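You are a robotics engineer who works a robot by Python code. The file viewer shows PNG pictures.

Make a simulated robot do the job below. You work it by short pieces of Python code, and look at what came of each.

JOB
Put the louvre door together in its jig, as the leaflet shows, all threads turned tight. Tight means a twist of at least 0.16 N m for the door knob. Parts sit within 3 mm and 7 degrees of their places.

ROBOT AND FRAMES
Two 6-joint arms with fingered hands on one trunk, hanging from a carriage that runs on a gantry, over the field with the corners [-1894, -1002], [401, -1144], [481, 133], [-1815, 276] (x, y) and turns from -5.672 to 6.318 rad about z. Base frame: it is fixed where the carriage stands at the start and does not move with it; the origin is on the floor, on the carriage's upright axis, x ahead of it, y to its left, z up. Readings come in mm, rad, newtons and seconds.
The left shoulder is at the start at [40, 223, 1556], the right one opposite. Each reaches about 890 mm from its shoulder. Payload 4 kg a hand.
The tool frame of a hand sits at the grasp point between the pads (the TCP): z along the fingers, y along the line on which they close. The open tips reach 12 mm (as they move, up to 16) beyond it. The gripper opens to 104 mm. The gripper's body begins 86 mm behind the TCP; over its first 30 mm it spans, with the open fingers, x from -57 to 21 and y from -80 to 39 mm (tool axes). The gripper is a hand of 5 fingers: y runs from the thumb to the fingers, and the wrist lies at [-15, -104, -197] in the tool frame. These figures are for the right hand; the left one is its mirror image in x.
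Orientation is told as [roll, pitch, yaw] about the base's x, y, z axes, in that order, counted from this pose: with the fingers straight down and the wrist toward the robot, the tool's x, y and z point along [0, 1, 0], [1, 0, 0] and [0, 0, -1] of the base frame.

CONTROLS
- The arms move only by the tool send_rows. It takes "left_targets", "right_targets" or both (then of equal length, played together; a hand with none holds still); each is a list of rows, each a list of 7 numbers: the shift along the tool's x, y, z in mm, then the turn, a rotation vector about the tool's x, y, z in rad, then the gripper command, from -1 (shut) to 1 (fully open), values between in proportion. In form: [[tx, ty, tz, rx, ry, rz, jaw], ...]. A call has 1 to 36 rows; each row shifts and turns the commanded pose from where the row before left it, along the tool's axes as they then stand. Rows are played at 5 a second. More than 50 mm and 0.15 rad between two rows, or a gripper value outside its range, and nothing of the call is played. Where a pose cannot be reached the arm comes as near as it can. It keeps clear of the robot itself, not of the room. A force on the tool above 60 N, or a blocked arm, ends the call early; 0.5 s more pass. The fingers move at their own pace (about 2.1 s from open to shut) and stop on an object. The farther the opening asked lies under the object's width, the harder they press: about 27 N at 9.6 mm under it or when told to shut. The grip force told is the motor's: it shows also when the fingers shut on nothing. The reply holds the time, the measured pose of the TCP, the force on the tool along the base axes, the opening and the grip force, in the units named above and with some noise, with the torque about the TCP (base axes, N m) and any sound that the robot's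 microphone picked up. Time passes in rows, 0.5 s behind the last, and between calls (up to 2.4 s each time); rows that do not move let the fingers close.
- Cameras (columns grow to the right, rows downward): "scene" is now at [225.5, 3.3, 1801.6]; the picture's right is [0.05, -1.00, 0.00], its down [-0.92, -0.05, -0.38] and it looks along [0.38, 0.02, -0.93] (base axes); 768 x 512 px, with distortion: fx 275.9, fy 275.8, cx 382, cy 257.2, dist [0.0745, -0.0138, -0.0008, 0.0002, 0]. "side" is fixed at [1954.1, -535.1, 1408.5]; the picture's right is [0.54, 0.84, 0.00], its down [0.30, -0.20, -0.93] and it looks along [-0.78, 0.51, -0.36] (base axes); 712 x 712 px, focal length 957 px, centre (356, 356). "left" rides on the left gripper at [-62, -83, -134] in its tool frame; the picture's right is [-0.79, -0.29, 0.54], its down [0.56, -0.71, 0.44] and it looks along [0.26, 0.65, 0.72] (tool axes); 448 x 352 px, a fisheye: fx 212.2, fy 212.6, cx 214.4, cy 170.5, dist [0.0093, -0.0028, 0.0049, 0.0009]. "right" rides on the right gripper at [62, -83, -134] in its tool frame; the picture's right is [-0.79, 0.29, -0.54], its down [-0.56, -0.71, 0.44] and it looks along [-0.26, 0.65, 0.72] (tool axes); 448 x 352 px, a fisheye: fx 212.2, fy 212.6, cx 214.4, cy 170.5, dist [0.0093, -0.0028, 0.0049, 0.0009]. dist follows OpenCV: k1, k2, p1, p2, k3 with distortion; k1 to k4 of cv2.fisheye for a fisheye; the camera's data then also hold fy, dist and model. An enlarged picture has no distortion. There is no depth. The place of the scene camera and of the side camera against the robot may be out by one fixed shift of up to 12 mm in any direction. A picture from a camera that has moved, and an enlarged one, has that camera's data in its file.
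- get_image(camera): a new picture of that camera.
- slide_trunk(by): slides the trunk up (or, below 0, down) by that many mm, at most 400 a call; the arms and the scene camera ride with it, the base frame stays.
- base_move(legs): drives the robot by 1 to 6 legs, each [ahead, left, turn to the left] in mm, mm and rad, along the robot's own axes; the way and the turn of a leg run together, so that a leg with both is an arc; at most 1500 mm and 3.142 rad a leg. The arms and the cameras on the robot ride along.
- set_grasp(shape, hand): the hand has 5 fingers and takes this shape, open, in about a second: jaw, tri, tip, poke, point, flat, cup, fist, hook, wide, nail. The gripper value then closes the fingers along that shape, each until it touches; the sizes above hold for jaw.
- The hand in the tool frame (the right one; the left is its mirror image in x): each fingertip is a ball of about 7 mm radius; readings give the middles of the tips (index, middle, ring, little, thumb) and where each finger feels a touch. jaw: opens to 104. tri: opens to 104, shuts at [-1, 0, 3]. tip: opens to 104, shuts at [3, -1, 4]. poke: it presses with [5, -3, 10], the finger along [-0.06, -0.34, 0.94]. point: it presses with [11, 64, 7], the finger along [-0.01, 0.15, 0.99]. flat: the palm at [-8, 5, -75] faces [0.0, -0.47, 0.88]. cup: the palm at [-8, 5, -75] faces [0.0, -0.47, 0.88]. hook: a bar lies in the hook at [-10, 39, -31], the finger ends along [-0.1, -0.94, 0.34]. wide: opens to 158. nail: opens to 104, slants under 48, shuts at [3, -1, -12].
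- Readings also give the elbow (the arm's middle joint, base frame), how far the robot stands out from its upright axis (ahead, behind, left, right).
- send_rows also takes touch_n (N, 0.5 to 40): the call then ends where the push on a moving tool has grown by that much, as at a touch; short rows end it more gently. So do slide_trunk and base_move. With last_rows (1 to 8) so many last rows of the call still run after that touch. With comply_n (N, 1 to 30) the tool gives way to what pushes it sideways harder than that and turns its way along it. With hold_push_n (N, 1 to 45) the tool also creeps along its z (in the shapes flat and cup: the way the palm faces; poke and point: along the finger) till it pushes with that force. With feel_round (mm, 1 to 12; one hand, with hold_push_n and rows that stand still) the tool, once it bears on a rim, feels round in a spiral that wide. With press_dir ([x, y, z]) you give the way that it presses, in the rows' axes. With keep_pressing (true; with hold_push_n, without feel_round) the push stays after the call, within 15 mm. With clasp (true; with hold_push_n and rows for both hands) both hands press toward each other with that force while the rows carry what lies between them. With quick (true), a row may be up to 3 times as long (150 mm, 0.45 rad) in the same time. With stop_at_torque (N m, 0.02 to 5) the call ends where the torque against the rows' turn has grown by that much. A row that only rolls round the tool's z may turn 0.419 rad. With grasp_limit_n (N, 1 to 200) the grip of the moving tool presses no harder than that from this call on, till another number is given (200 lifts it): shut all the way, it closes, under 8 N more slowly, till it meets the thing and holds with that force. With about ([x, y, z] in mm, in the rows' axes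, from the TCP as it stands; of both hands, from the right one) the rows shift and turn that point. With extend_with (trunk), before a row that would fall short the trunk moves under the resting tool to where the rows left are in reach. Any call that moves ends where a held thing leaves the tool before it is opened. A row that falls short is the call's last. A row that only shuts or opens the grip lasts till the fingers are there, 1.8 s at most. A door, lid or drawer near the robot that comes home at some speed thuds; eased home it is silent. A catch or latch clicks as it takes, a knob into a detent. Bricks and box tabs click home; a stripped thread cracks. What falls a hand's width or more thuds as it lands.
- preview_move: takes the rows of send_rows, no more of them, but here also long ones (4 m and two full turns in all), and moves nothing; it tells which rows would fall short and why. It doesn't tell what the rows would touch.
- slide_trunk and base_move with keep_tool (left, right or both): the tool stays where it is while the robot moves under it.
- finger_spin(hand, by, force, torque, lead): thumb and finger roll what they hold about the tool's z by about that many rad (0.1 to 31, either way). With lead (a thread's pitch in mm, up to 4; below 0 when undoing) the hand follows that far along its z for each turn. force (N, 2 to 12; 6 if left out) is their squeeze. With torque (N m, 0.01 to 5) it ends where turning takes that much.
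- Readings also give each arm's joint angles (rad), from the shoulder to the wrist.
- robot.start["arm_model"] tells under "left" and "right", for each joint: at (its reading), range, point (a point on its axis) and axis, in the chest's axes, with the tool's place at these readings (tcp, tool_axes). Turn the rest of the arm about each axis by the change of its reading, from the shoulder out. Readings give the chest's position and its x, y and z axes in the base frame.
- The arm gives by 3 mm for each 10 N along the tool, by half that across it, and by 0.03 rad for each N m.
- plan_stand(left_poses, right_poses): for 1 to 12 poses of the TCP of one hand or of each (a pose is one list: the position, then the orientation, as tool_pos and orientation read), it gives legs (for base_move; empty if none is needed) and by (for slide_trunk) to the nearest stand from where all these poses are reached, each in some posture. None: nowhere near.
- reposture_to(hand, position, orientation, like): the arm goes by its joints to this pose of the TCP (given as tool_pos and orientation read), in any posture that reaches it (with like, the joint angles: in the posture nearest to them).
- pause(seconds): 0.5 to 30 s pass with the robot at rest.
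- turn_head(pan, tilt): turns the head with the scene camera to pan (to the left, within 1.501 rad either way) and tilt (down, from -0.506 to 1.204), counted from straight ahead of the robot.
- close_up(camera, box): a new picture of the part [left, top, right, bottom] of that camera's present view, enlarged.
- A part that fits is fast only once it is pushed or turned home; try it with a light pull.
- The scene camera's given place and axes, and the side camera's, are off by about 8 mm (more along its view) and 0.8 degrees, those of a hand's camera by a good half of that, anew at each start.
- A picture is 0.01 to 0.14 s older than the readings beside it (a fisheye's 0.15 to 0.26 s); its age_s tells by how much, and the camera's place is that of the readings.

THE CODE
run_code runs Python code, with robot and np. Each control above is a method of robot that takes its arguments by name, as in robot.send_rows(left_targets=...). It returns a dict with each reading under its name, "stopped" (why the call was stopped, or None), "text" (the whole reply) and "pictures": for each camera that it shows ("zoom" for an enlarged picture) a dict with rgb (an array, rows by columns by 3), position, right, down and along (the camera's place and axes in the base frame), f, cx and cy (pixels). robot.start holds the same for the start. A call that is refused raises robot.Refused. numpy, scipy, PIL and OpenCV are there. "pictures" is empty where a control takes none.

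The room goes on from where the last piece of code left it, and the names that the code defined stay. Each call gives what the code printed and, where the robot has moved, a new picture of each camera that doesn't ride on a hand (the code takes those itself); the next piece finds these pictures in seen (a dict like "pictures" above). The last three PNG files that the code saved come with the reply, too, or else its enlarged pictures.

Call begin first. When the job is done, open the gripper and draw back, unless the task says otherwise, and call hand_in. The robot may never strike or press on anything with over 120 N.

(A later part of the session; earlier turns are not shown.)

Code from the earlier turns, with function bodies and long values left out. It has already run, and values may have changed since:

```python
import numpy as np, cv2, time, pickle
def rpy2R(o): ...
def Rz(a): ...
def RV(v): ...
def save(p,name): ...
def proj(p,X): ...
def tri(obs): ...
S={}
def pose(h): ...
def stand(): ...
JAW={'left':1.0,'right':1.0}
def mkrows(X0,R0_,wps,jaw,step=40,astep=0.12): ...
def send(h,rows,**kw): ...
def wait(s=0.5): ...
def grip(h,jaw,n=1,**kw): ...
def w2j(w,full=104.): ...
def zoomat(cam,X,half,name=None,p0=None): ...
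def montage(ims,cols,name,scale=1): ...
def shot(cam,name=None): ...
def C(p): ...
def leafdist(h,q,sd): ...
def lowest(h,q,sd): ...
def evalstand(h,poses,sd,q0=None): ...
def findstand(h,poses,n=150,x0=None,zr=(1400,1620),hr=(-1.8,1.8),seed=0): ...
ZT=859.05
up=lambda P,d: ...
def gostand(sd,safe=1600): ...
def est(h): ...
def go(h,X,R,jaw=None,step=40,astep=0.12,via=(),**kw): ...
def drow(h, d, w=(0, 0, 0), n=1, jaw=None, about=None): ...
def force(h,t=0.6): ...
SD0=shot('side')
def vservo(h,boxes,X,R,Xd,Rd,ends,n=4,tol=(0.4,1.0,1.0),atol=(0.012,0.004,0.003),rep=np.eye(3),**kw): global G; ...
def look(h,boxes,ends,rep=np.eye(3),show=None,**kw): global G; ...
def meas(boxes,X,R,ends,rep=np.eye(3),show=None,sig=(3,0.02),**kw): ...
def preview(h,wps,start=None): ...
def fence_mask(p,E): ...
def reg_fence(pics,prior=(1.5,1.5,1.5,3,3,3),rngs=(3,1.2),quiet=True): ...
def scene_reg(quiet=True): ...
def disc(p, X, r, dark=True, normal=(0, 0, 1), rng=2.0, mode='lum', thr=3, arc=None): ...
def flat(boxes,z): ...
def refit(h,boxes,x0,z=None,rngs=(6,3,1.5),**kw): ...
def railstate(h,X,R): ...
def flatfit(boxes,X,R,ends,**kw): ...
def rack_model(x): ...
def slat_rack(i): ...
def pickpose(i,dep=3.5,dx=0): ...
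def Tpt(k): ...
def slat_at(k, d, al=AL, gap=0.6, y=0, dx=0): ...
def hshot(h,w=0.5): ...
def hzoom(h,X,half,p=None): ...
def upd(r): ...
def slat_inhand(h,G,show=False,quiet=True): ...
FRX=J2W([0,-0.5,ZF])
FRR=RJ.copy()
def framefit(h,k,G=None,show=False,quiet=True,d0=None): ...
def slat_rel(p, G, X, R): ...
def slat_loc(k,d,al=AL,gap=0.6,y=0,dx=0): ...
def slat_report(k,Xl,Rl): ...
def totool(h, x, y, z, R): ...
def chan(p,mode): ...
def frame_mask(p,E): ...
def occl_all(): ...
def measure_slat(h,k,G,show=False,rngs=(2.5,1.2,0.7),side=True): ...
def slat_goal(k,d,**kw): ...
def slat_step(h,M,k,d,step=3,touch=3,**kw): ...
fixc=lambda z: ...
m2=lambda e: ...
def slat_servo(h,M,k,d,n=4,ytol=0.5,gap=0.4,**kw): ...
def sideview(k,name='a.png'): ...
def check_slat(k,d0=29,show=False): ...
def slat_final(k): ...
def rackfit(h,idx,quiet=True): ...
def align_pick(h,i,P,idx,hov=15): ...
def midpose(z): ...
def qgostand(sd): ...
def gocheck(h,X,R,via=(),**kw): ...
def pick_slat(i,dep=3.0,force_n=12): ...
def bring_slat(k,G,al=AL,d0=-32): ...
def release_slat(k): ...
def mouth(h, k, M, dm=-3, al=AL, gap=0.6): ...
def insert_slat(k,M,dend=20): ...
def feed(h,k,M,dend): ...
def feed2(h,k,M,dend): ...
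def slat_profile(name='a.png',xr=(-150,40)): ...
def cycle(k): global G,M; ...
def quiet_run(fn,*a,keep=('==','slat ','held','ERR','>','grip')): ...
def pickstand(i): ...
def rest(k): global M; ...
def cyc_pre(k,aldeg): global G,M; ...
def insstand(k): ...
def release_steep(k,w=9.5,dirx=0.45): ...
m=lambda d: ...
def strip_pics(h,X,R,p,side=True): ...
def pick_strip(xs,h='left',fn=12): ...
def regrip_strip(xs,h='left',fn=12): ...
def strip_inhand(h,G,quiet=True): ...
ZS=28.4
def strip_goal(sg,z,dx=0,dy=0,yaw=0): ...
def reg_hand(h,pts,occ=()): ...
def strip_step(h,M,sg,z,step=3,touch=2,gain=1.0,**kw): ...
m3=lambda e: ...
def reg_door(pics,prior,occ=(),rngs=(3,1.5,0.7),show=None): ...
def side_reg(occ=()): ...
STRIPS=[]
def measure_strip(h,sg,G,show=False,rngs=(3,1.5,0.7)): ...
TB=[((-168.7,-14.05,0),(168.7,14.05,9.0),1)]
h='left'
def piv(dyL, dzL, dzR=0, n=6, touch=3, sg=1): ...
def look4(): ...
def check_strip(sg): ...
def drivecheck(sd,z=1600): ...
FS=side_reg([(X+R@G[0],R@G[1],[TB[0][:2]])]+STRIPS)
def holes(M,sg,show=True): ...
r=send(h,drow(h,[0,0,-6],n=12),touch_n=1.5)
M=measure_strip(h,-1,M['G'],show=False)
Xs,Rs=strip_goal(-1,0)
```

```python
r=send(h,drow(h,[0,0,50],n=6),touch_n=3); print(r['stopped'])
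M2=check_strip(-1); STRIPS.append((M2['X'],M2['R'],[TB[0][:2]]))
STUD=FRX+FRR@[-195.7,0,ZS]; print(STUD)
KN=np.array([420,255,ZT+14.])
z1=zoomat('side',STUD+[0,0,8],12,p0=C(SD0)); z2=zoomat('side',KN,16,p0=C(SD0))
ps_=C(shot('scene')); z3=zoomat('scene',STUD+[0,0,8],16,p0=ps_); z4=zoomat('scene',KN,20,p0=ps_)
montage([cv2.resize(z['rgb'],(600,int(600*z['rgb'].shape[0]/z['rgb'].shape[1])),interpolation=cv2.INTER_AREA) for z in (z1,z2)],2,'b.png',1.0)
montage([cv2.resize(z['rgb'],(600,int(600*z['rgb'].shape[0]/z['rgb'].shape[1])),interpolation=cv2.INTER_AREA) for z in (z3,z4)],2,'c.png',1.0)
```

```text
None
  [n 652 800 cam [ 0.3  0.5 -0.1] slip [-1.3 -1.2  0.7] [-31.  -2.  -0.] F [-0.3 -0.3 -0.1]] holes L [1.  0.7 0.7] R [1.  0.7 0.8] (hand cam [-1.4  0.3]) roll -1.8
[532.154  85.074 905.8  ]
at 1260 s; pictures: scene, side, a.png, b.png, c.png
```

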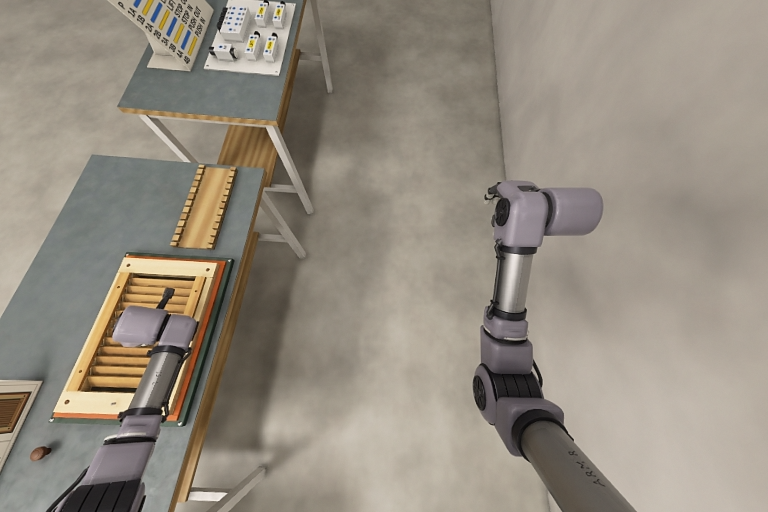

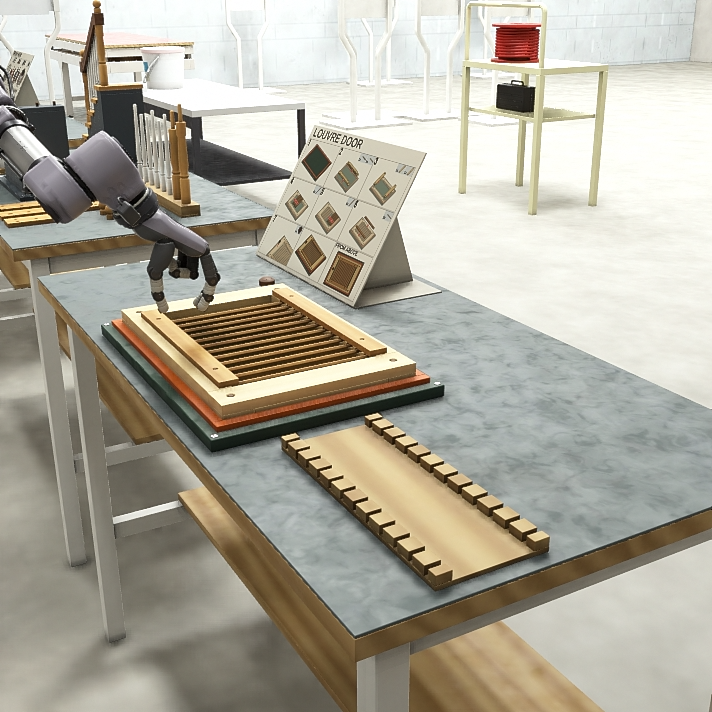

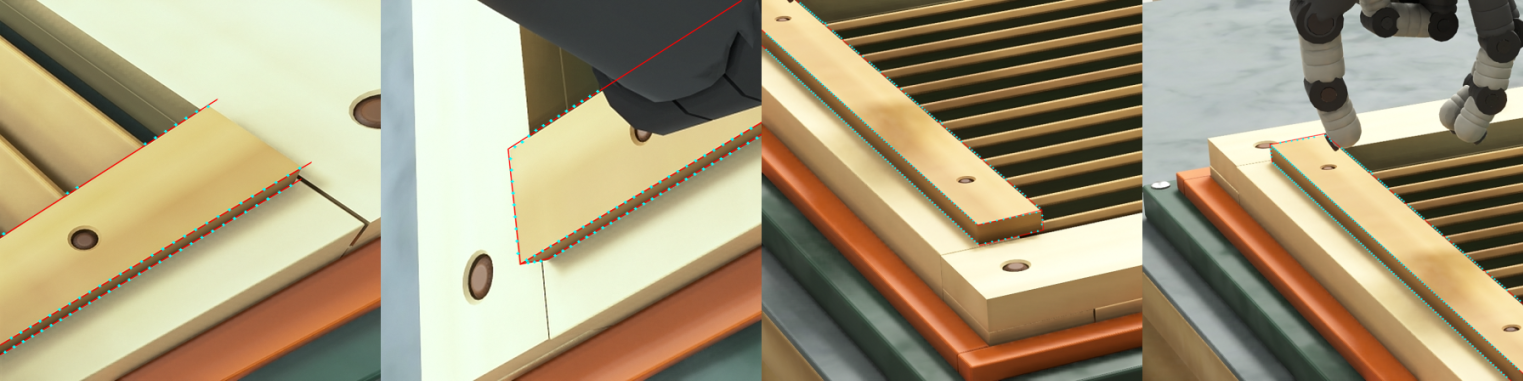

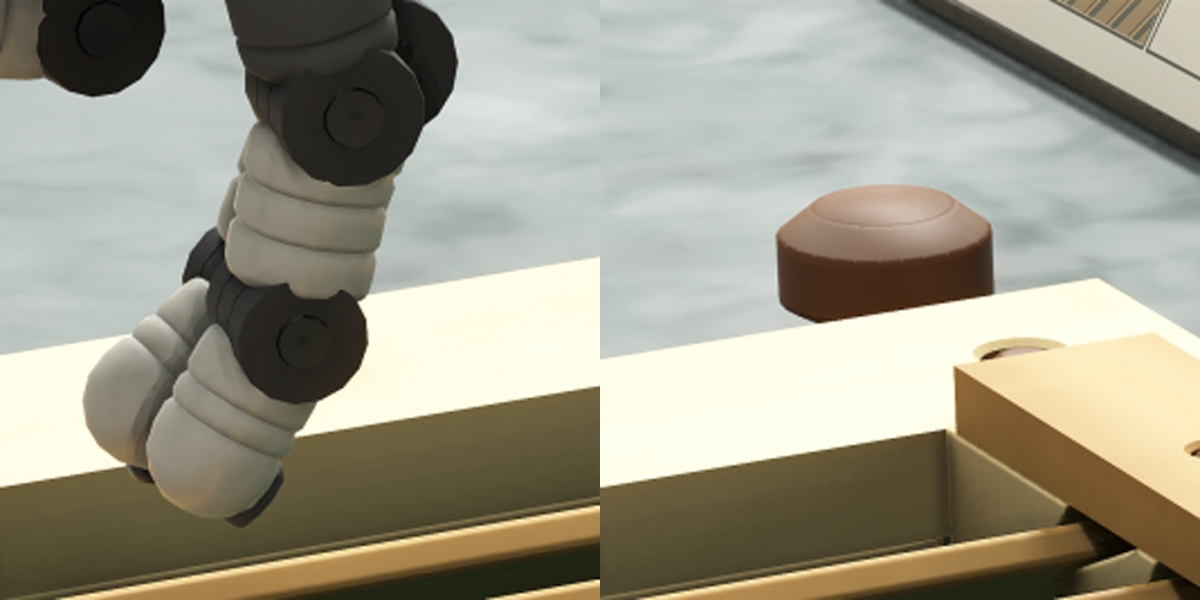

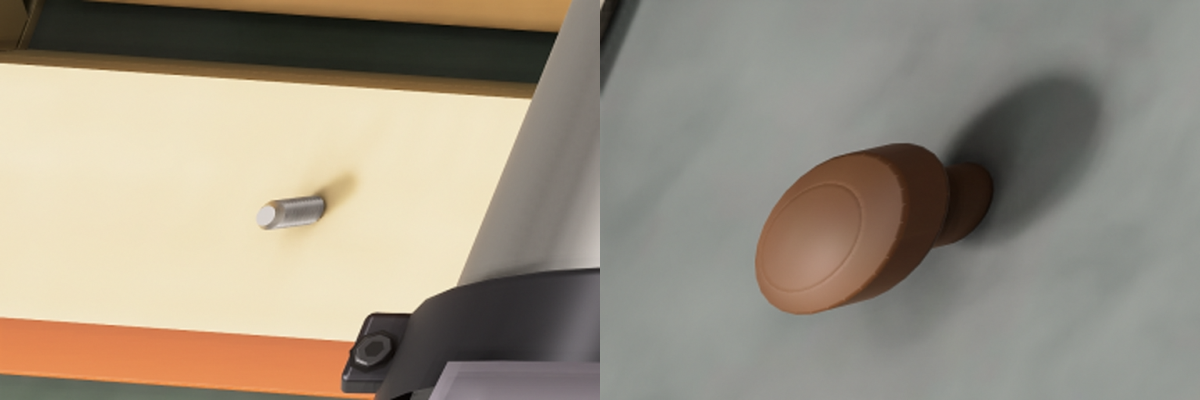

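```python
PK=(np.array([420,255,ZT+24.]),rpy2R([0,0,0.7]))
PSt=[(STUD+[0,0,28],rpy2R([0,0,y])) for y in(0.7,1.6,0.7,-0.4)]
sdK=findstand('left',[up(PK,100),PK,up(PSt[0],80)]+PSt,n=250,x0=[80,-300,0.1,1560],hr=(-0.4,0.6),zr=(1480,1600))
print(drivecheck(sdK))
```

```text
stand [ -90.44 -310.15   -0.28 1483.  ] score 0.41
    [-0.45  1.    0.    1.5   0.3  -0.79  1.36]
    [-0.16  0.69  0.    1.09  0.15 -0.62  1.09]
    [ 0.15  0.5   0.    1.46 -0.04 -1.25  1.  ]
    [ 0.19  0.41  0.    1.18 -0.14 -1.    1.03]
    [ 0.52  0.29  0.    0.72 -0.39 -1.38  1.81]
    [ 0.19  0.41  0.    1.18 -0.14 -1.    1.03]
    [ 0.17  0.65  0.    1.17  0.94 -0.83 -0.49]
{'left': 106, 'right': 918}
at 1260 s; pictures: none, as the robot has not moved
```

```python
sdK=findstand('left',[up(PK,100),PK],n=150,x0=[-20,-250,0.0,1540],hr=(-0.3,0.4),zr=(1500,1600))
sdT=findstand('left',[up(PSt[0],80)]+PSt,n=200,x0=[100,-400,0.0,1540],hr=(-0.3,0.6),zr=(1480,1600))
for sd_,P in((sdK,[up(PK,100),PK]),(sdT,PSt)):
    sc,Q=evalstand('left',P,sd_); print([round(leafdist('left',q,sd_)) for q in Q],[round(lowest('left',q,sd_)) for q in Q])
print(robot.start['arm_model']['left'])
```

```text
stand [-148.06 -240.66   -0.24 1509.15] score 0.41
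    [-0.    0.63  0.    1.33  0.1  -0.97  1.02]
    [ 0.17  0.48  0.    0.84 -0.07 -0.62  1.  ]
stand [ -11.08 -416.03   -0.16 1480.  ] score 0.63
    [-0.    0.66  0.    1.55  0.15 -1.15  0.96]
    [ 0.06  0.53  0.    1.28  0.03 -0.93  0.93]
    [ 0.36  0.38  0.    0.95 -0.3  -1.37  1.68]
    [ 0.06  0.53  0.    1.28  0.03 -0.93  0.93]
    [ 0.12  0.76  0.    1.14  1.19 -0.85 -0.73]
[107, 61] [1120, 1020]
[226, 226, 226, 133] [1071, 1071, 1071, 1024]
{'at': [0.10943, 0.09425, 0.0, 1.91323, 0.08255, -1.37549, 0.03246], 'range': [[-1.15192, 2.96706], [-0.40143, 2.56563], [0.0, 0.0], [0.03491, 2.51327], [-2.86234, 2.86234], [-2.00713, 2.00713], [-3.00197, 3.00197]], 'point': [[40.0, 152.4, 0.0], [40.0, 223.0, 0.0], [51.2, 232.7, -102.1], [107.5, 255.4, -337.2], [209.6, 254.9, -321.3], [400.2, 310.8, -228.7], [433.3, 310.8, -272.7]], 'axis': [[0.0, -1.0, 0.0], [0.994, 0.0, 0.1091], [0.0, 0.0, 0.0], [0.0103, -0.9956, -0.0935], [-0.8998, 0.0316, -0.4351], [-0.0257, -0.9995, -0.0194], [-0.6018, 0.0, 0.7986]], 'slides': [False, False, False, False, False, False, False], 'tcp': [504.7, 295.8, -426.0], 'tool_axes': [[-0.0002, 1.0, -0.0002], [1.0, 0.0002, 0.0], [0.0, -0.0002, -1.0]]}
at 1260 s; pictures: none, as the robot has not moved
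```

```python
X,R=est(h)
gocheck(h,*midpose(1130),via=[(X+[0,-20,110],R)])
sdK=np.array([-110,-240,-0.15,1525.]); print(evalstand('left',[up(PK,100),PK],sdK))
dc=drivecheck(sdK); print(dc)
if min(dc.values())>50:
    qgostand(sdK); print(stand(),pose(h)[0])
    gocheck(h,*up(PK,70),via=[up(PK,150)])
    grip(h,w2j(50),n=2)
    p=hshot(h); z1=hzoom(h,KN,32,p); save(p['rgb'],'a.png'); save(z1['rgb'],'b.png')
```

```text
(np.float64(0.3980767587519088), [array([ 0.014,  0.53 ,  0.   ,  1.354,  0.02 , -0.958,  0.947]), array([ 0.173,  0.401,  0.   ,  0.851, -0.147, -0.598,  0.971])])
{'left': 258, 'right': 854}
[-113.2   -249.7     -0.141 1525.1  ] [ 412.1   99.6 1091. ]
at 1273 s; pictures: scene, side, a.png, b.png
```

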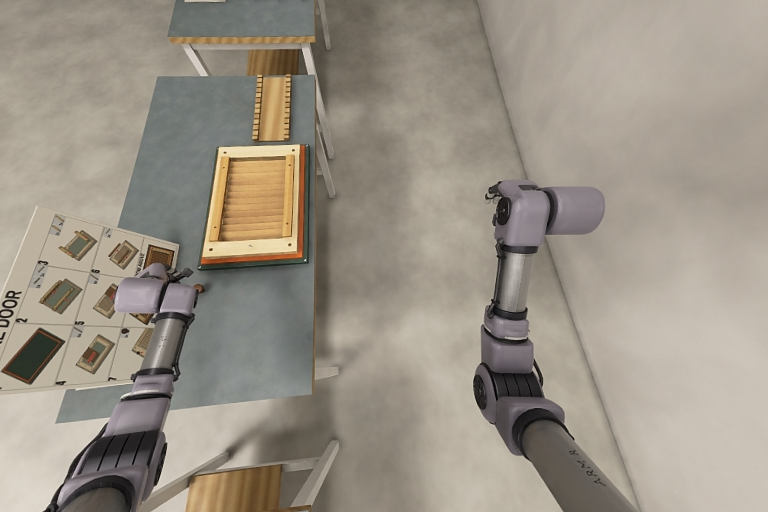

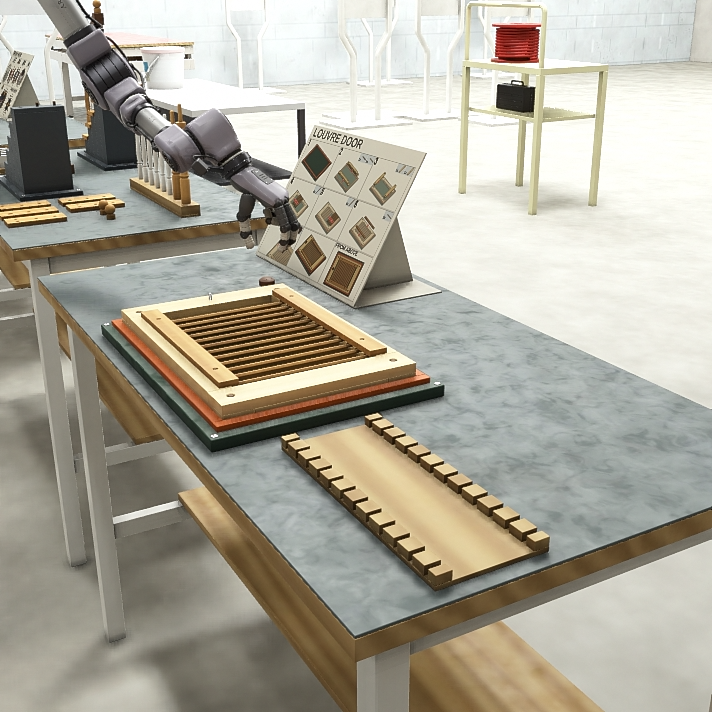

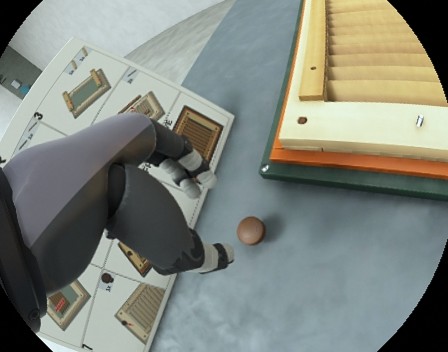

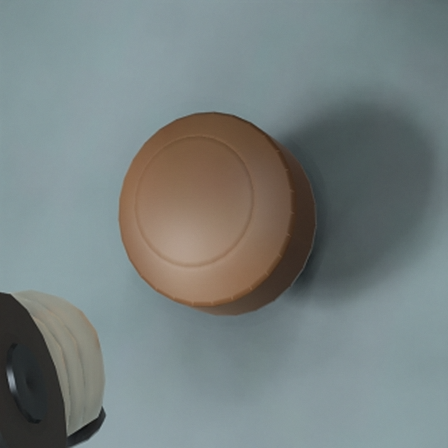

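```python
from scipy.spatial import ConvexHull
from scipy.ndimage import map_coordinates, gaussian_filter1d
from scipy.optimize import least_squares
AN=np.linspace(0,2*np.pi,72,endpoint=False); CIRC=np.c_[np.cos(AN),np.sin(AN),0*AN]
def revpts(prof,X,R): return np.vstack([X+(r*CIRC+[0,0,z])@R.T for r,z in prof])
def support(p,prof,X,R,N):
    uv=proj(p,revpts(prof,X,R)); d=uv@N.T; k=d.argmax(0); return d.max(0),uv[k]
def redness(p):
    a=p['rgb'].astype(float); return (a[...,0]-a[...,2]*0.5-a[...,1]*0.5)/(a.sum(2)/3+25)*100
def hull_obs(p,prof,X,R,rng_mm,ch,thr=0.6,mask=None):
    uv=proj(p,revpts(prof,X,R)); Hh=ConvexHull(uv); V=uv[Hh.vertices]; V=np.vstack([V,V[:1]])
    L=np.r_[0,np.cumsum(np.linalg.norm(np.diff(V,axis=0),axis=1))]; t=np.linspace(0,L[-1],90,endpoint=False)
    P=np.c_[np.interp(t,L,V[:,0]),np.interp(t,L,V[:,1])]; k=np.searchsorted(L,t,side='right')-1
    T=V[k+1]-V[k]; T/=np.linalg.norm(T,axis=1)[:,None]; N=np.c_[T[:,1],-T[:,0]]; N*=np.sign(((P-V.mean(0))*N).sum(1))[:,None]
    sc=p['f']/np.linalg.norm(X-p['position']); s=np.arange(-rng_mm-0.8,rng_mm+0.8,0.05)*sc
    Q=P[:,None]+s[None,:,None]*N[:,None]; pr=map_coordinates(ch,[Q[...,1],Q[...,0]],order=1,mode='nearest')
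    g=-gaussian_filter1d(pr,4,axis=1,order=1); g[:,np.abs(s)>rng_mm*sc]=0; kk=g.argmax(1); w=g.max(1)>thr*0.5*np.percentile(g.max(1),75)
    O=P+s[kk][:,None]*N
    if mask is not None: w&=mask(O,N)
    return O[w],N[w],sc
def fit_rev(ps,model,x0,sig,rngs=(3,1.5,0.7),chf=redness,masks=None,show=None):
    x0=np.array(x0,float); x=x0.copy(); chs=[chf(p) for p in ps]
    for rg in rngs:
        obs=[hull_obs(p,*model(x),rg,c,mask=None if masks is None else masks[i]) for i,(p,c) in enumerate(zip(ps,chs))]
        def res(x): return np.r_[np.concatenate([((O*N).sum(1)-support(p,*model(x),N)[0])/sc for p,(O,N,sc) in zip(ps,obs)]),0.3*(x-x0)/sig]
        f=least_squares(res,x,loss='cauchy',f_scale=rg/6,x_scale=sig); x=f.x
    fit_rev.mad=float(np.median(np.abs(f.fun))); fit_rev.n=[len(o[0]) for o in obs]
    if show:
        ims=[]
        for p,(O,N,sc) in zip(ps,obs):
            im=p['rgb'].copy()
            for u,v in proj(p,revpts(*model(x))): cv2.circle(im,(int(round(u)),int(round(v))),1,(0,255,0),-1)
            for u,v in O: cv2.circle(im,(int(round(u)),int(round(v))),2,(0,255,255),-1)
            ims.append(cv2.resize(im,(int(500*im.shape[1]/im.shape[0]),500),interpolation=cv2.INTER_AREA))
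        save(np.hstack(ims),show)
    return x
zs=FS(C(zoomat('side',KN+[0,0,8],16,p0=C(SD0))))
print(tri([(z1,[195,201]),(zs,[zs['rgb'].shape[1]/2,zs['rgb'].shape[0]/2])]))
mk=lambda x:([(x[2],x[3]),(x[2],x[4]),(x[5],x[6]),(0.1,x[6]+1)],np.array([x[0],x[1],ZT]),np.eye(3))
xk=fit_rev([z1,zs],mk,[421,255,15,15,25,10,29],[5,5,2,3,3,2,3],rngs=(6,4,2,1,0.6),masks=[None,lambda O,N:N[:,1]<0.3],show='a.png'); print(xk,fit_rev.mad,fit_rev.n)
```

```text
(array([420.308, 253.684, 882.384]), array([0.199, 0.199]))
[419.723 251.319  14.896  16.588  25.381  10.124  29.401] 0.04558326965175501 [90, 56]
at 1273 s; pictures: a.png
```

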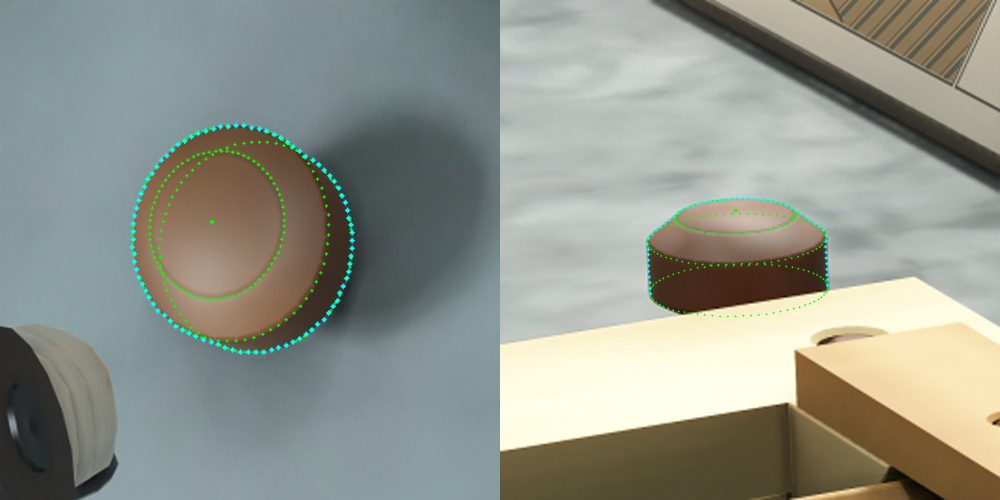

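```python
KP=[(14.9,16.6),(14.9,25.4),(10.1,29.4),(0.1,30.4)]
KX=np.array([xk[0],xk[1],ZT])
Rk=rpy2R([0,0,0.7]); PK=(KX+[0,0,24.3]-Rk@[1.5,0.6,0],Rk)
grip(h,w2j(44),n=2)
r=go(h,*up(PK,22),step=10,touch_n=2); wait(0.5)
def knob_hand(X0,p=None,show='a.png',side=True,masks=None,rngs=(3,1.5,0.7)):
    p=hshot(h) if p is None else p
    z=hzoom(h,X0+[0,0,20],36,p); ps=[z]
    m=lambda x:(KP,X0+[x[0],x[1],0],np.eye(3))
    x=fit_rev(ps,m,[0,0],[5,5],rngs=rngs,show=show); print('  knob',np.round(x,2),round(fit_rev.mad,2),fit_rev.n)
    return X0+[x[0],x[1],0],p
KX2,p=knob_hand(KX); print(KX2,p['T'][0]-PK[0], S[h+'_fingertips'])
```

```text
knob [0.61 0.83] 0.07 [85]
[420.335 252.147 859.05 ] [ 1.905  0.667 22.71 ] [[-8.4, 29.4, 3.9], [9.7, 29.1, 3.7], [26.6, -6.3, -55.0], [41.6, -9.4, -62.5], [-0.6, -30.3, 3.0]]
at 1277 s; pictures: scene, side, a.png
```

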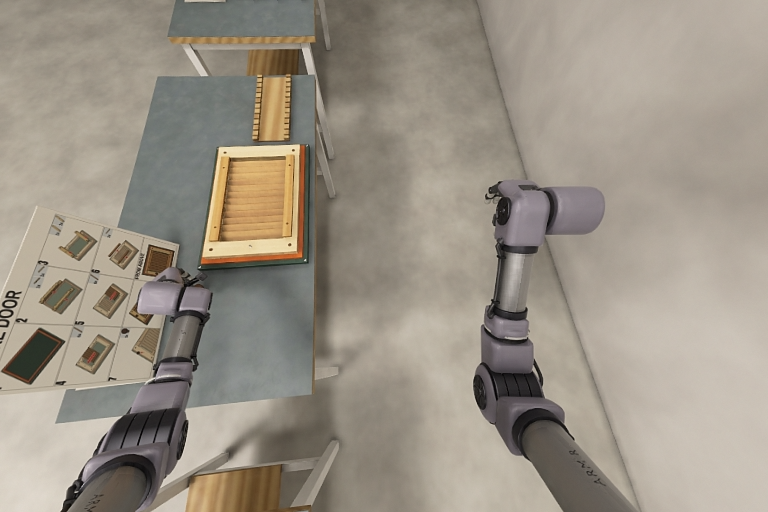

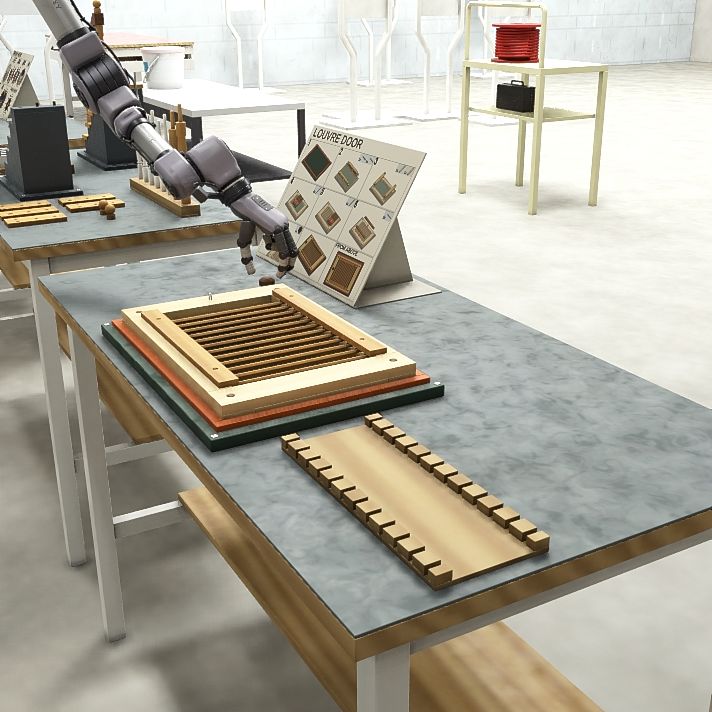

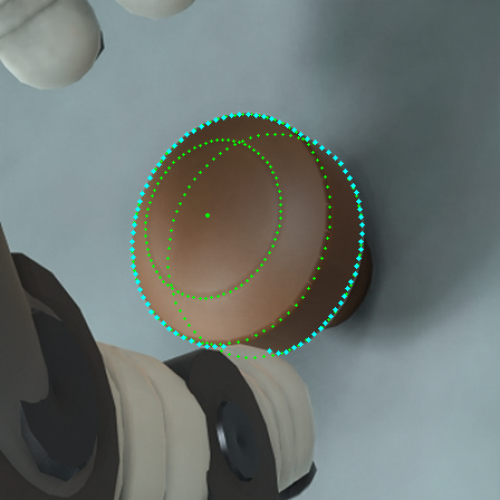

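```python
PK=(KX2+[0,0,24.3]-Rk@[0.8,0.3,0],Rk)
r=send(h,mkrows(*p['T'],[up(PK,2)],JAW[h],4,0.03),touch_n=2); print(r['stopped']); 
KX3,p=knob_hand(KX2,show=None); print(p['T'][0]-PK[0])
PK=(KX3+[0,0,24.3]-Rk@[0.8,0.3,0],Rk)
r=send(h,mkrows(*p['T'],[PK],JAW[h],1,0.03),touch_n=2)
grip(h,w2j(36),n=2)
KX3,p=knob_hand(KX3,show='a.png'); Xt,Rt=p['T']; print('band centre in tool',Rt.T@(KX3+[0,0,21]-Xt),S[h+'_fingertips'],S.get(h+'_touch'))
zs=FS(C(zoomat('side',KN+[0,0,8],22,'b.png',p0=C(SD0))))
```

```text
None
  knob [ 0.34 -0.03] 0.05 [89]
[-0.74  -0.449  0.542]
  knob [1.06 0.46] 0.06 [87]
band centre in tool [0.874 0.686 3.649] [[-7.2, 24.5, 3.8], [10.6, 24.8, 3.8], [26.4, -6.9, -54.8], [42.0, -10.0, -60.3], [0.4, -26.2, 3.5]] None
at 1281 s; pictures: scene, side, a.png, b.png
```

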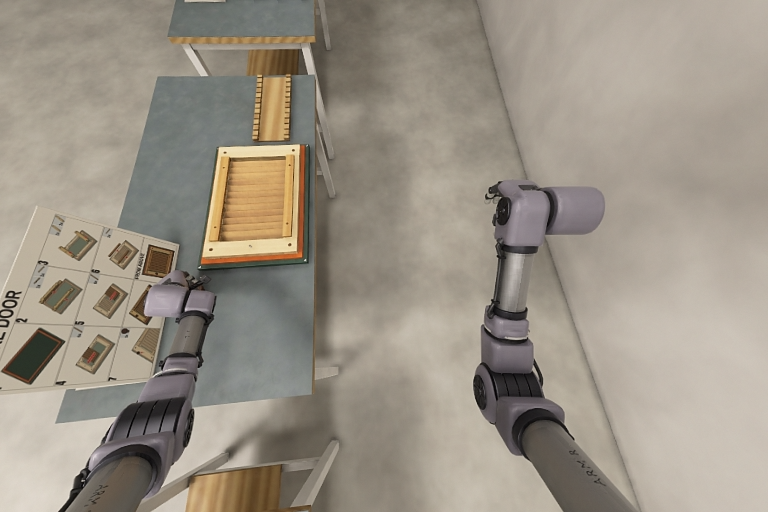

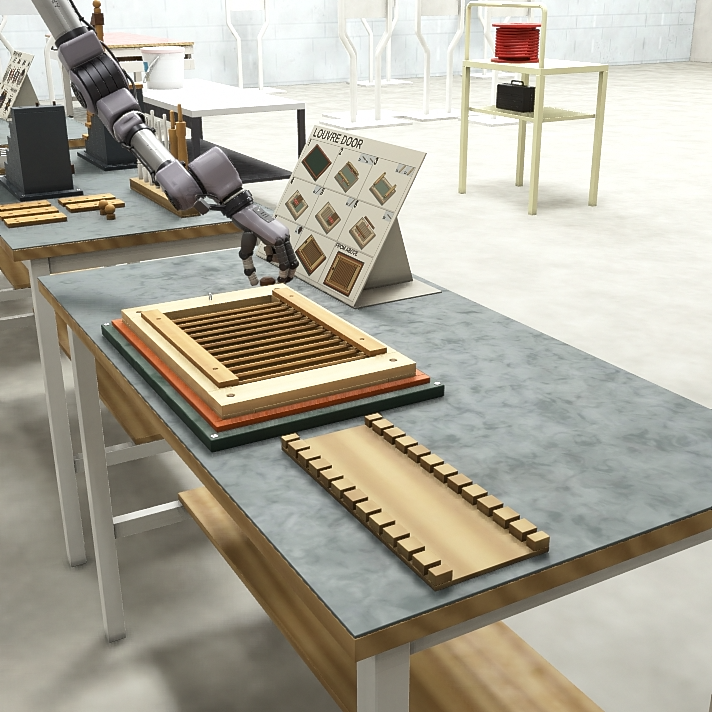

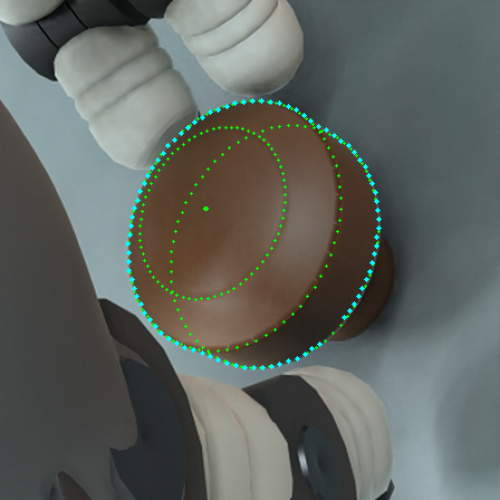

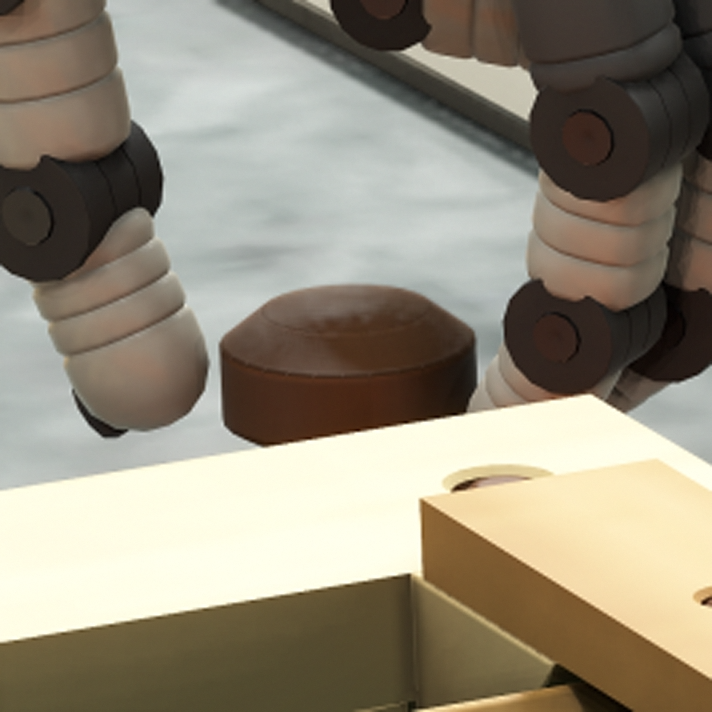

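```python
grip(h,-1,n=4,grasp_limit_n=5); print(force(h),S[h+'_width'],S.get(h+'_touch'))
grip(h,-1,n=3,grasp_limit_n=12); print(force(h),S[h+'_width'],S.get(h+'_touch'),S[h+'_grasp_force'])
send(h,drow(h,[0,0,20],n=6)); print(force(h),S[h+'_width'],S.get(h+'_touch'))
send(h,drow(h,[0,-10,40],n=6)); 
p=hshot(h); Xt,Rt=p['T']; X0=Xt+Rt@[1,0,24.6]
z=hzoom(h,X0+[0,0,20],36,p); zs=FS(C(zoomat('side',X0+[0,0,15],22,p0=C(SD0))))
montage([cv2.resize(z['rgb'],(712,712),interpolation=cv2.INTER_CUBIC),zs['rgb']],2,'a.png',1.0)
```

```text
(array([-0.18,  0.21,  0.09]), array([-0.03,  0.04, -0.04])) 23.1 [[-6.2, 14.2, 4.2], [6.6, 13.5, 3.9], None, None, [-0.6, -14.8, 2.3]]
(array([ 0.03,  0.16, -0.03]), array([ 0.  ,  0.  , -0.02])) 21.5 [[-5.4, 13.8, 2.8], [7.1, 13.0, 3.6], None, None, [0.0, -15.0, 2.8]] 11.8
(array([ 0.15, -0.14, -0.23]), array([ 0.  , -0.02,  0.  ])) 21.5 [[-6.4, 14.0, 3.9], [7.3, 12.5, 3.7], None, None, [0.1, -15.7, 2.4]]
at 1289 s; pictures: scene, side, a.png
```

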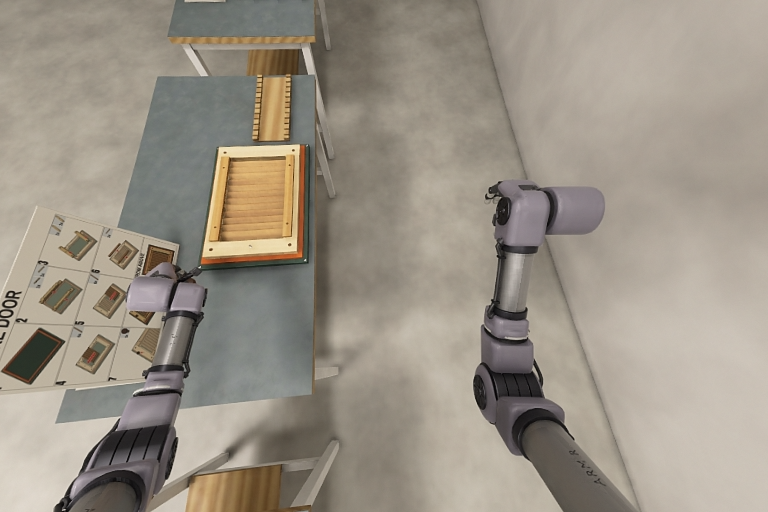

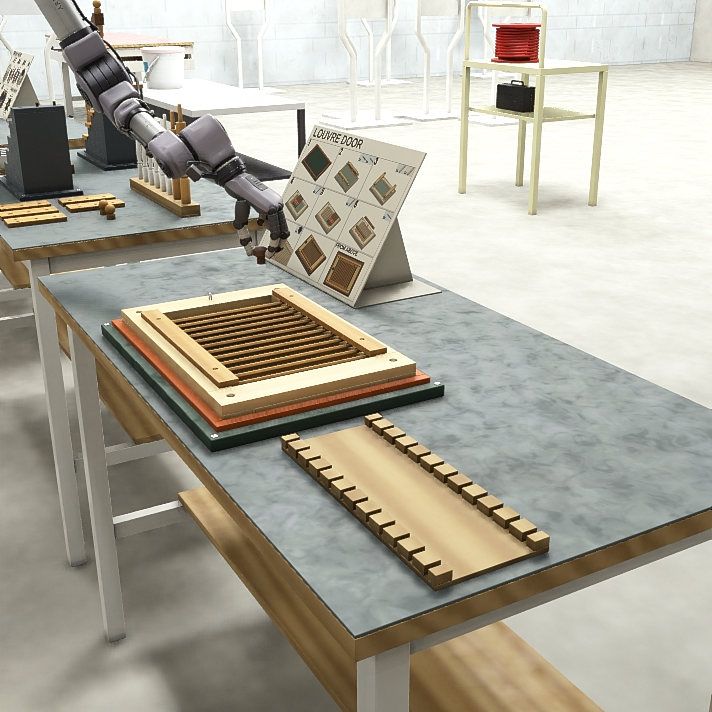

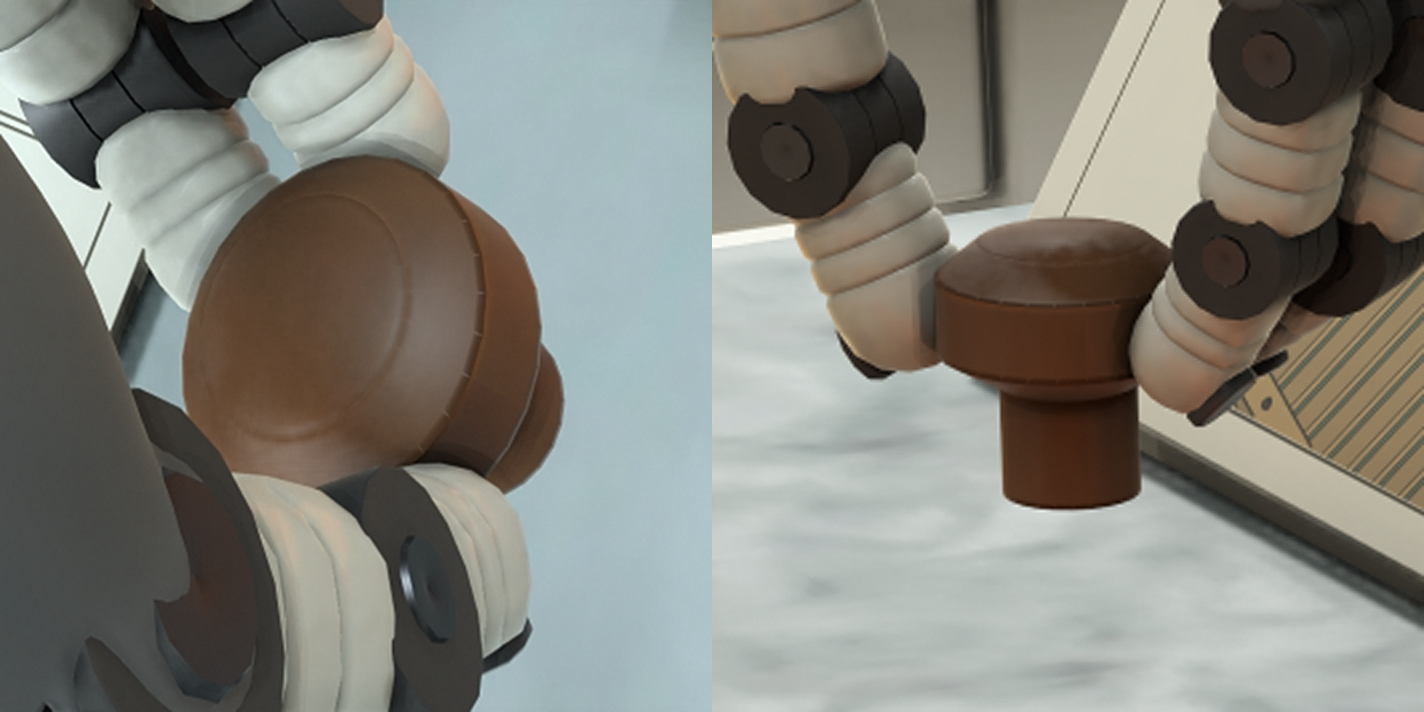

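```python
X,R=est(h); gocheck(h,X+[20,-30,40],R,step=15)
sdT=np.array([0,-400,-0.12,1500.]); PSt=[(STUD+[0,0,28],rpy2R([0,0,y])) for y in(0.7,1.6,0.7,-0.4)]
print(evalstand('left',PSt,sdT)); dc=drivecheck(sdT); print(dc)
s=stand(); X,R=est(h); Xn=Rz(sdT[2]-s[2])@(X-[s[0],s[1],0])+[sdT[0],sdT[1],sdT[3]-s[3]]; print('hand after drive',Xn)
if min(dc.values())>50 and Xn[2]>955:
    gostand(sdT,safe=1540); print(pose(h)[0],S[h+'_width'],S.get(h+'_touch'))
    gocheck(h,STUD+[0,0,24.6+14+14],rpy2R([0,0,0.7]),step=10,touch_n=3)
    p=hshot(h); Xt,Rt=p['T']; X0=Xt+Rt@[1,0,24.6]
    z=hzoom(h,X0+[0,0,0],48,p); zs=FS(C(zoomat('side',X0+[0,0,0],26,p0=C(SD0))))
    montage([cv2.resize(z['rgb'],(712,712),interpolation=cv2.INTER_CUBIC),zs['rgb']],2,'a.png',1.0)
```

```text
(np.float64(0.5518450833255893), [array([ 0.089,  0.439,  0.   ,  1.24 , -0.057, -0.896,  0.904]), array([ 0.372,  0.302,  0.   ,  0.898, -0.376, -1.327,  1.703]), array([ 0.089,  0.439,  0.   ,  1.24 , -0.057, -0.896,  0.904]), array([ 0.153,  0.671,  0.   ,  1.134,  1.106, -0.857, -0.748])])
{'left': 178, 'right': 893}
hand after drive [545.213  72.28  958.534]
  trunk > left_touch: [[-6.0, 14.0, 4.1], [7.1, 13.7, 3.4], -, -, [0.4, -15.4, 3.3]] [-113.    -249.4     -0.141 1538.9  ] 
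  drive > left_touch: [[-6.3, 14.8, 4.5], [7.9, 12.6, 3.4], -, -, [0.5, -15.2, 3.4]] [  -1.1   -402.1     -0.118 1539.6  ] 
  trunk > left_touch: [[-6.3, 13.7, 3.5], [7.4, 12.7, 4.5], -, -, [-0.2, -15.0, 3.0]] [  -1.3   -401.6     -0.118 1502.9  ] 
[546.8  67.3 958.5] 21.5 [[-6.3, 13.7, 3.5], [7.4, 12.7, 4.5], None, None, [-0.2, -15.0, 3.0]]
at 1297 s; pictures: scene, side, a.png
```

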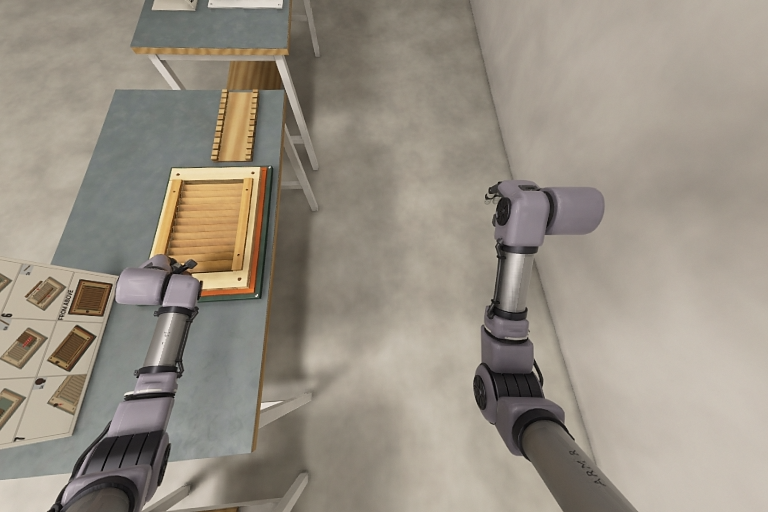

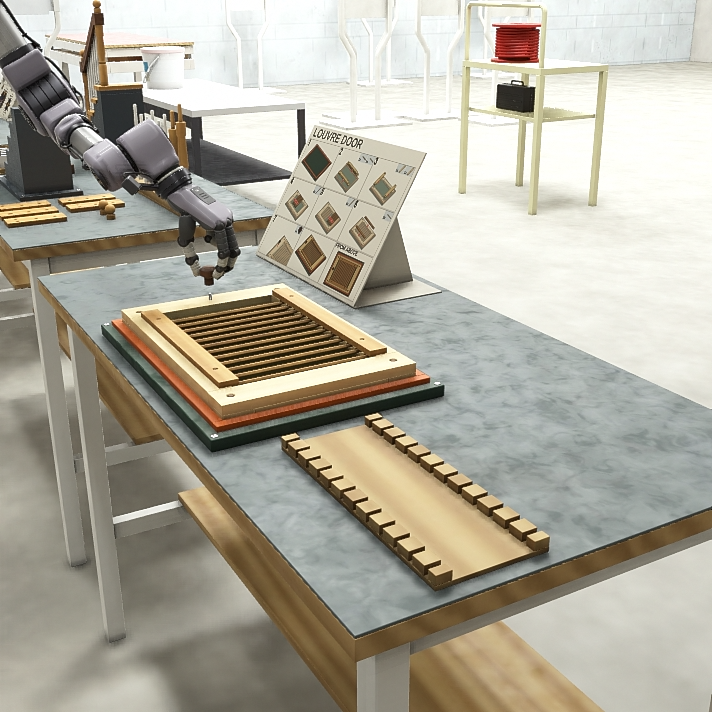

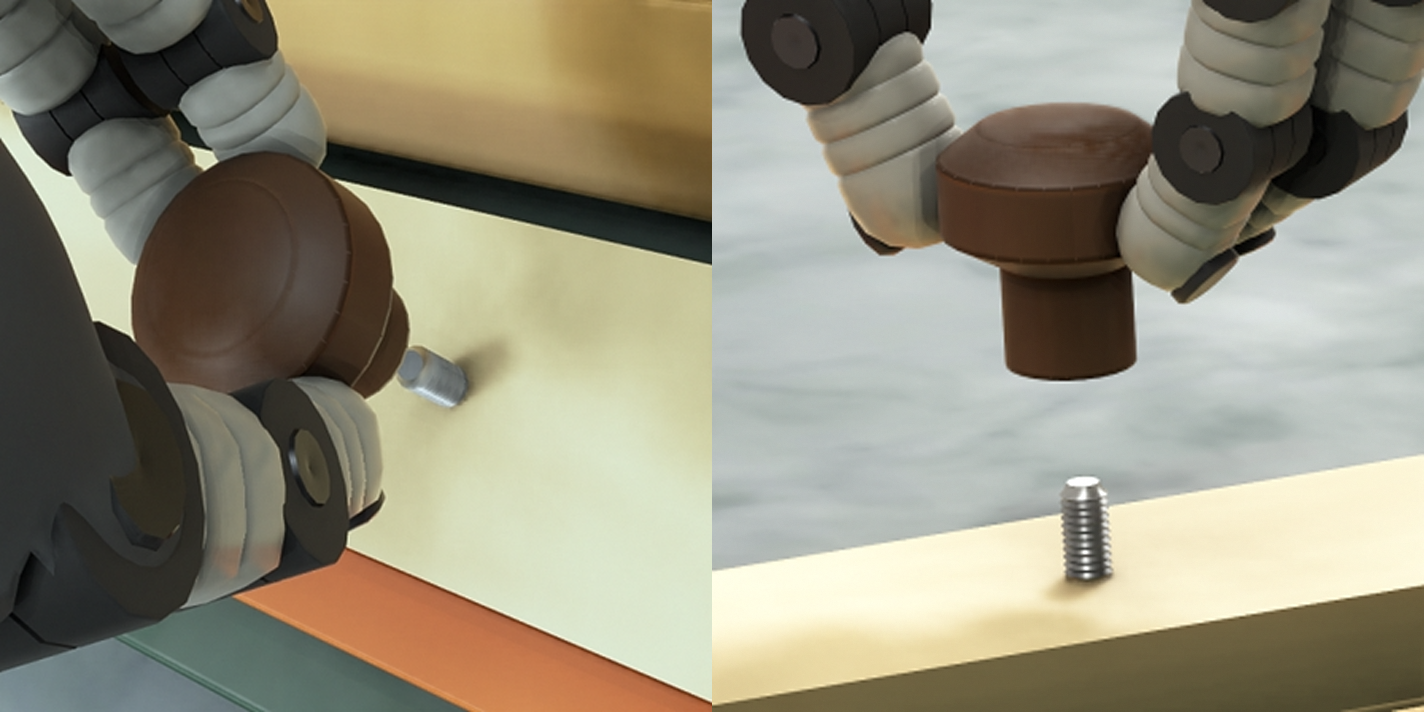

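```python
SP=[(2.9,0),(2.9,10.6),(1.9,12.0)]
STEM=[(8.2,0),(8.2,13.5)]
def blueness(p):
    a=p['rgb'].astype(float); return (a[...,2]-a[...,0])/(a.sum(2)/3+25)*100
def darkness(p): return -p['rgb'].astype(float).sum(2)/6
def fit_multi(items,x0,sig,rngs=(2.5,1.2,0.6),show=None):
    # items: (picture, model(x)->(prof,X,R), channel image, mask)
    x0=np.array(x0,float); x=x0.copy(); sig=np.array(sig,float)
    for rg in rngs:
        obs=[hull_obs(p,*m(x),rg,c,mask=mk_) for p,m,c,mk_ in items]
        def res(x): return np.r_[np.concatenate([((O*N).sum(1)-support(it[0],*it[1](x),N)[0])/sc for it,(O,N,sc) in zip(items,obs)]),0.3*(x-x0)/sig]
        f=least_squares(res,x,loss='cauchy',f_scale=rg/6,x_scale=sig); x=f.x
    fit_multi.mad=float(np.median(np.abs(f.fun))); fit_multi.n=[len(o[0]) for o in obs]
    if show is not None:
        for (p,m,c,_),(O,N,sc) in zip(items,obs):
            im=show.setdefault(id(p),p['rgb'].copy())
            for u,v in proj(p,revpts(*m(x))): cv2.circle(im,(int(round(u)),int(round(v))),0,(0,255,0),-1)
            for u,v in O: cv2.circle(im,(int(round(u)),int(round(v))),1,(0,255,255),-1)
    return x
def isbrown(p,O,N,d):
    r=redness(p); Q=O+N*d; return map_coordinates(r,[Q[:,1],Q[:,0]],order=1,mode='nearest')
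def knob_items(z,zs,mk):
    it=[]
    for p_ in (z,zs):
        if p_ is None: continue
        r_=redness(p_); lum=p_['rgb'].astype(float).mean(2)
        def msk(O,N,r_=r_,lum=lum):
            f=lambda im,d:map_coordinates(im,[(O+N*d)[:,1],(O+N*d)[:,0]],order=1,mode='nearest')
            return (f(r_,-4)>14)&(f(r_,5)<f(r_,-4)*0.55)
        it.append((p_,lambda x:(KP,)+mk(x),r_,msk)); it.append((p_,lambda x:(STEM,)+mk(x),r_,msk))
    return it
sh={}
ms=lambda x:(SP,STUD+x,np.eye(3))
xs_=fit_multi([(z,ms,blueness(z),None),(zs,ms,darkness(zs),lambda O,N:(np.abs(N[:,0])>0.8)|(N[:,1]>0.5))],[0,0,0],[3,3,0.7],rngs=(3,1.5,0.7),show=sh); print('stud',xs_,fit_multi.mad,fit_multi.n)
mk=lambda x:(X0+x[:3]+[0,0,21]-RV([x[3],x[4],0])@[0,0,21],RV([x[3],x[4],0]))
xk=fit_multi(knob_items(z,zs,mk),np.zeros(5),[3,3,3,0.1,0.1],rngs=(3,1.5,0.7),show=sh); print('knob',xk,fit_multi.mad,fit_multi.n)
print('knob foot - stud',mk(xk)[0]-(STUD+xs_))
montage([cv2.resize(sh[id(z)],(712,712),interpolation=cv2.INTER_CUBIC),sh[id(zs)]],2,'a.png',1.0)
```

```text
stud [ 0.213  0.279 -0.257] 0.151211736002271 [85, 73]
knob [ 0.195 -0.374  0.674  0.005  0.012] 0.11987378979822934 [54, 30, 50, 60]
knob foot - stud [-0.371 -0.323 28.122]
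at 1297 s; pictures: a.png
```

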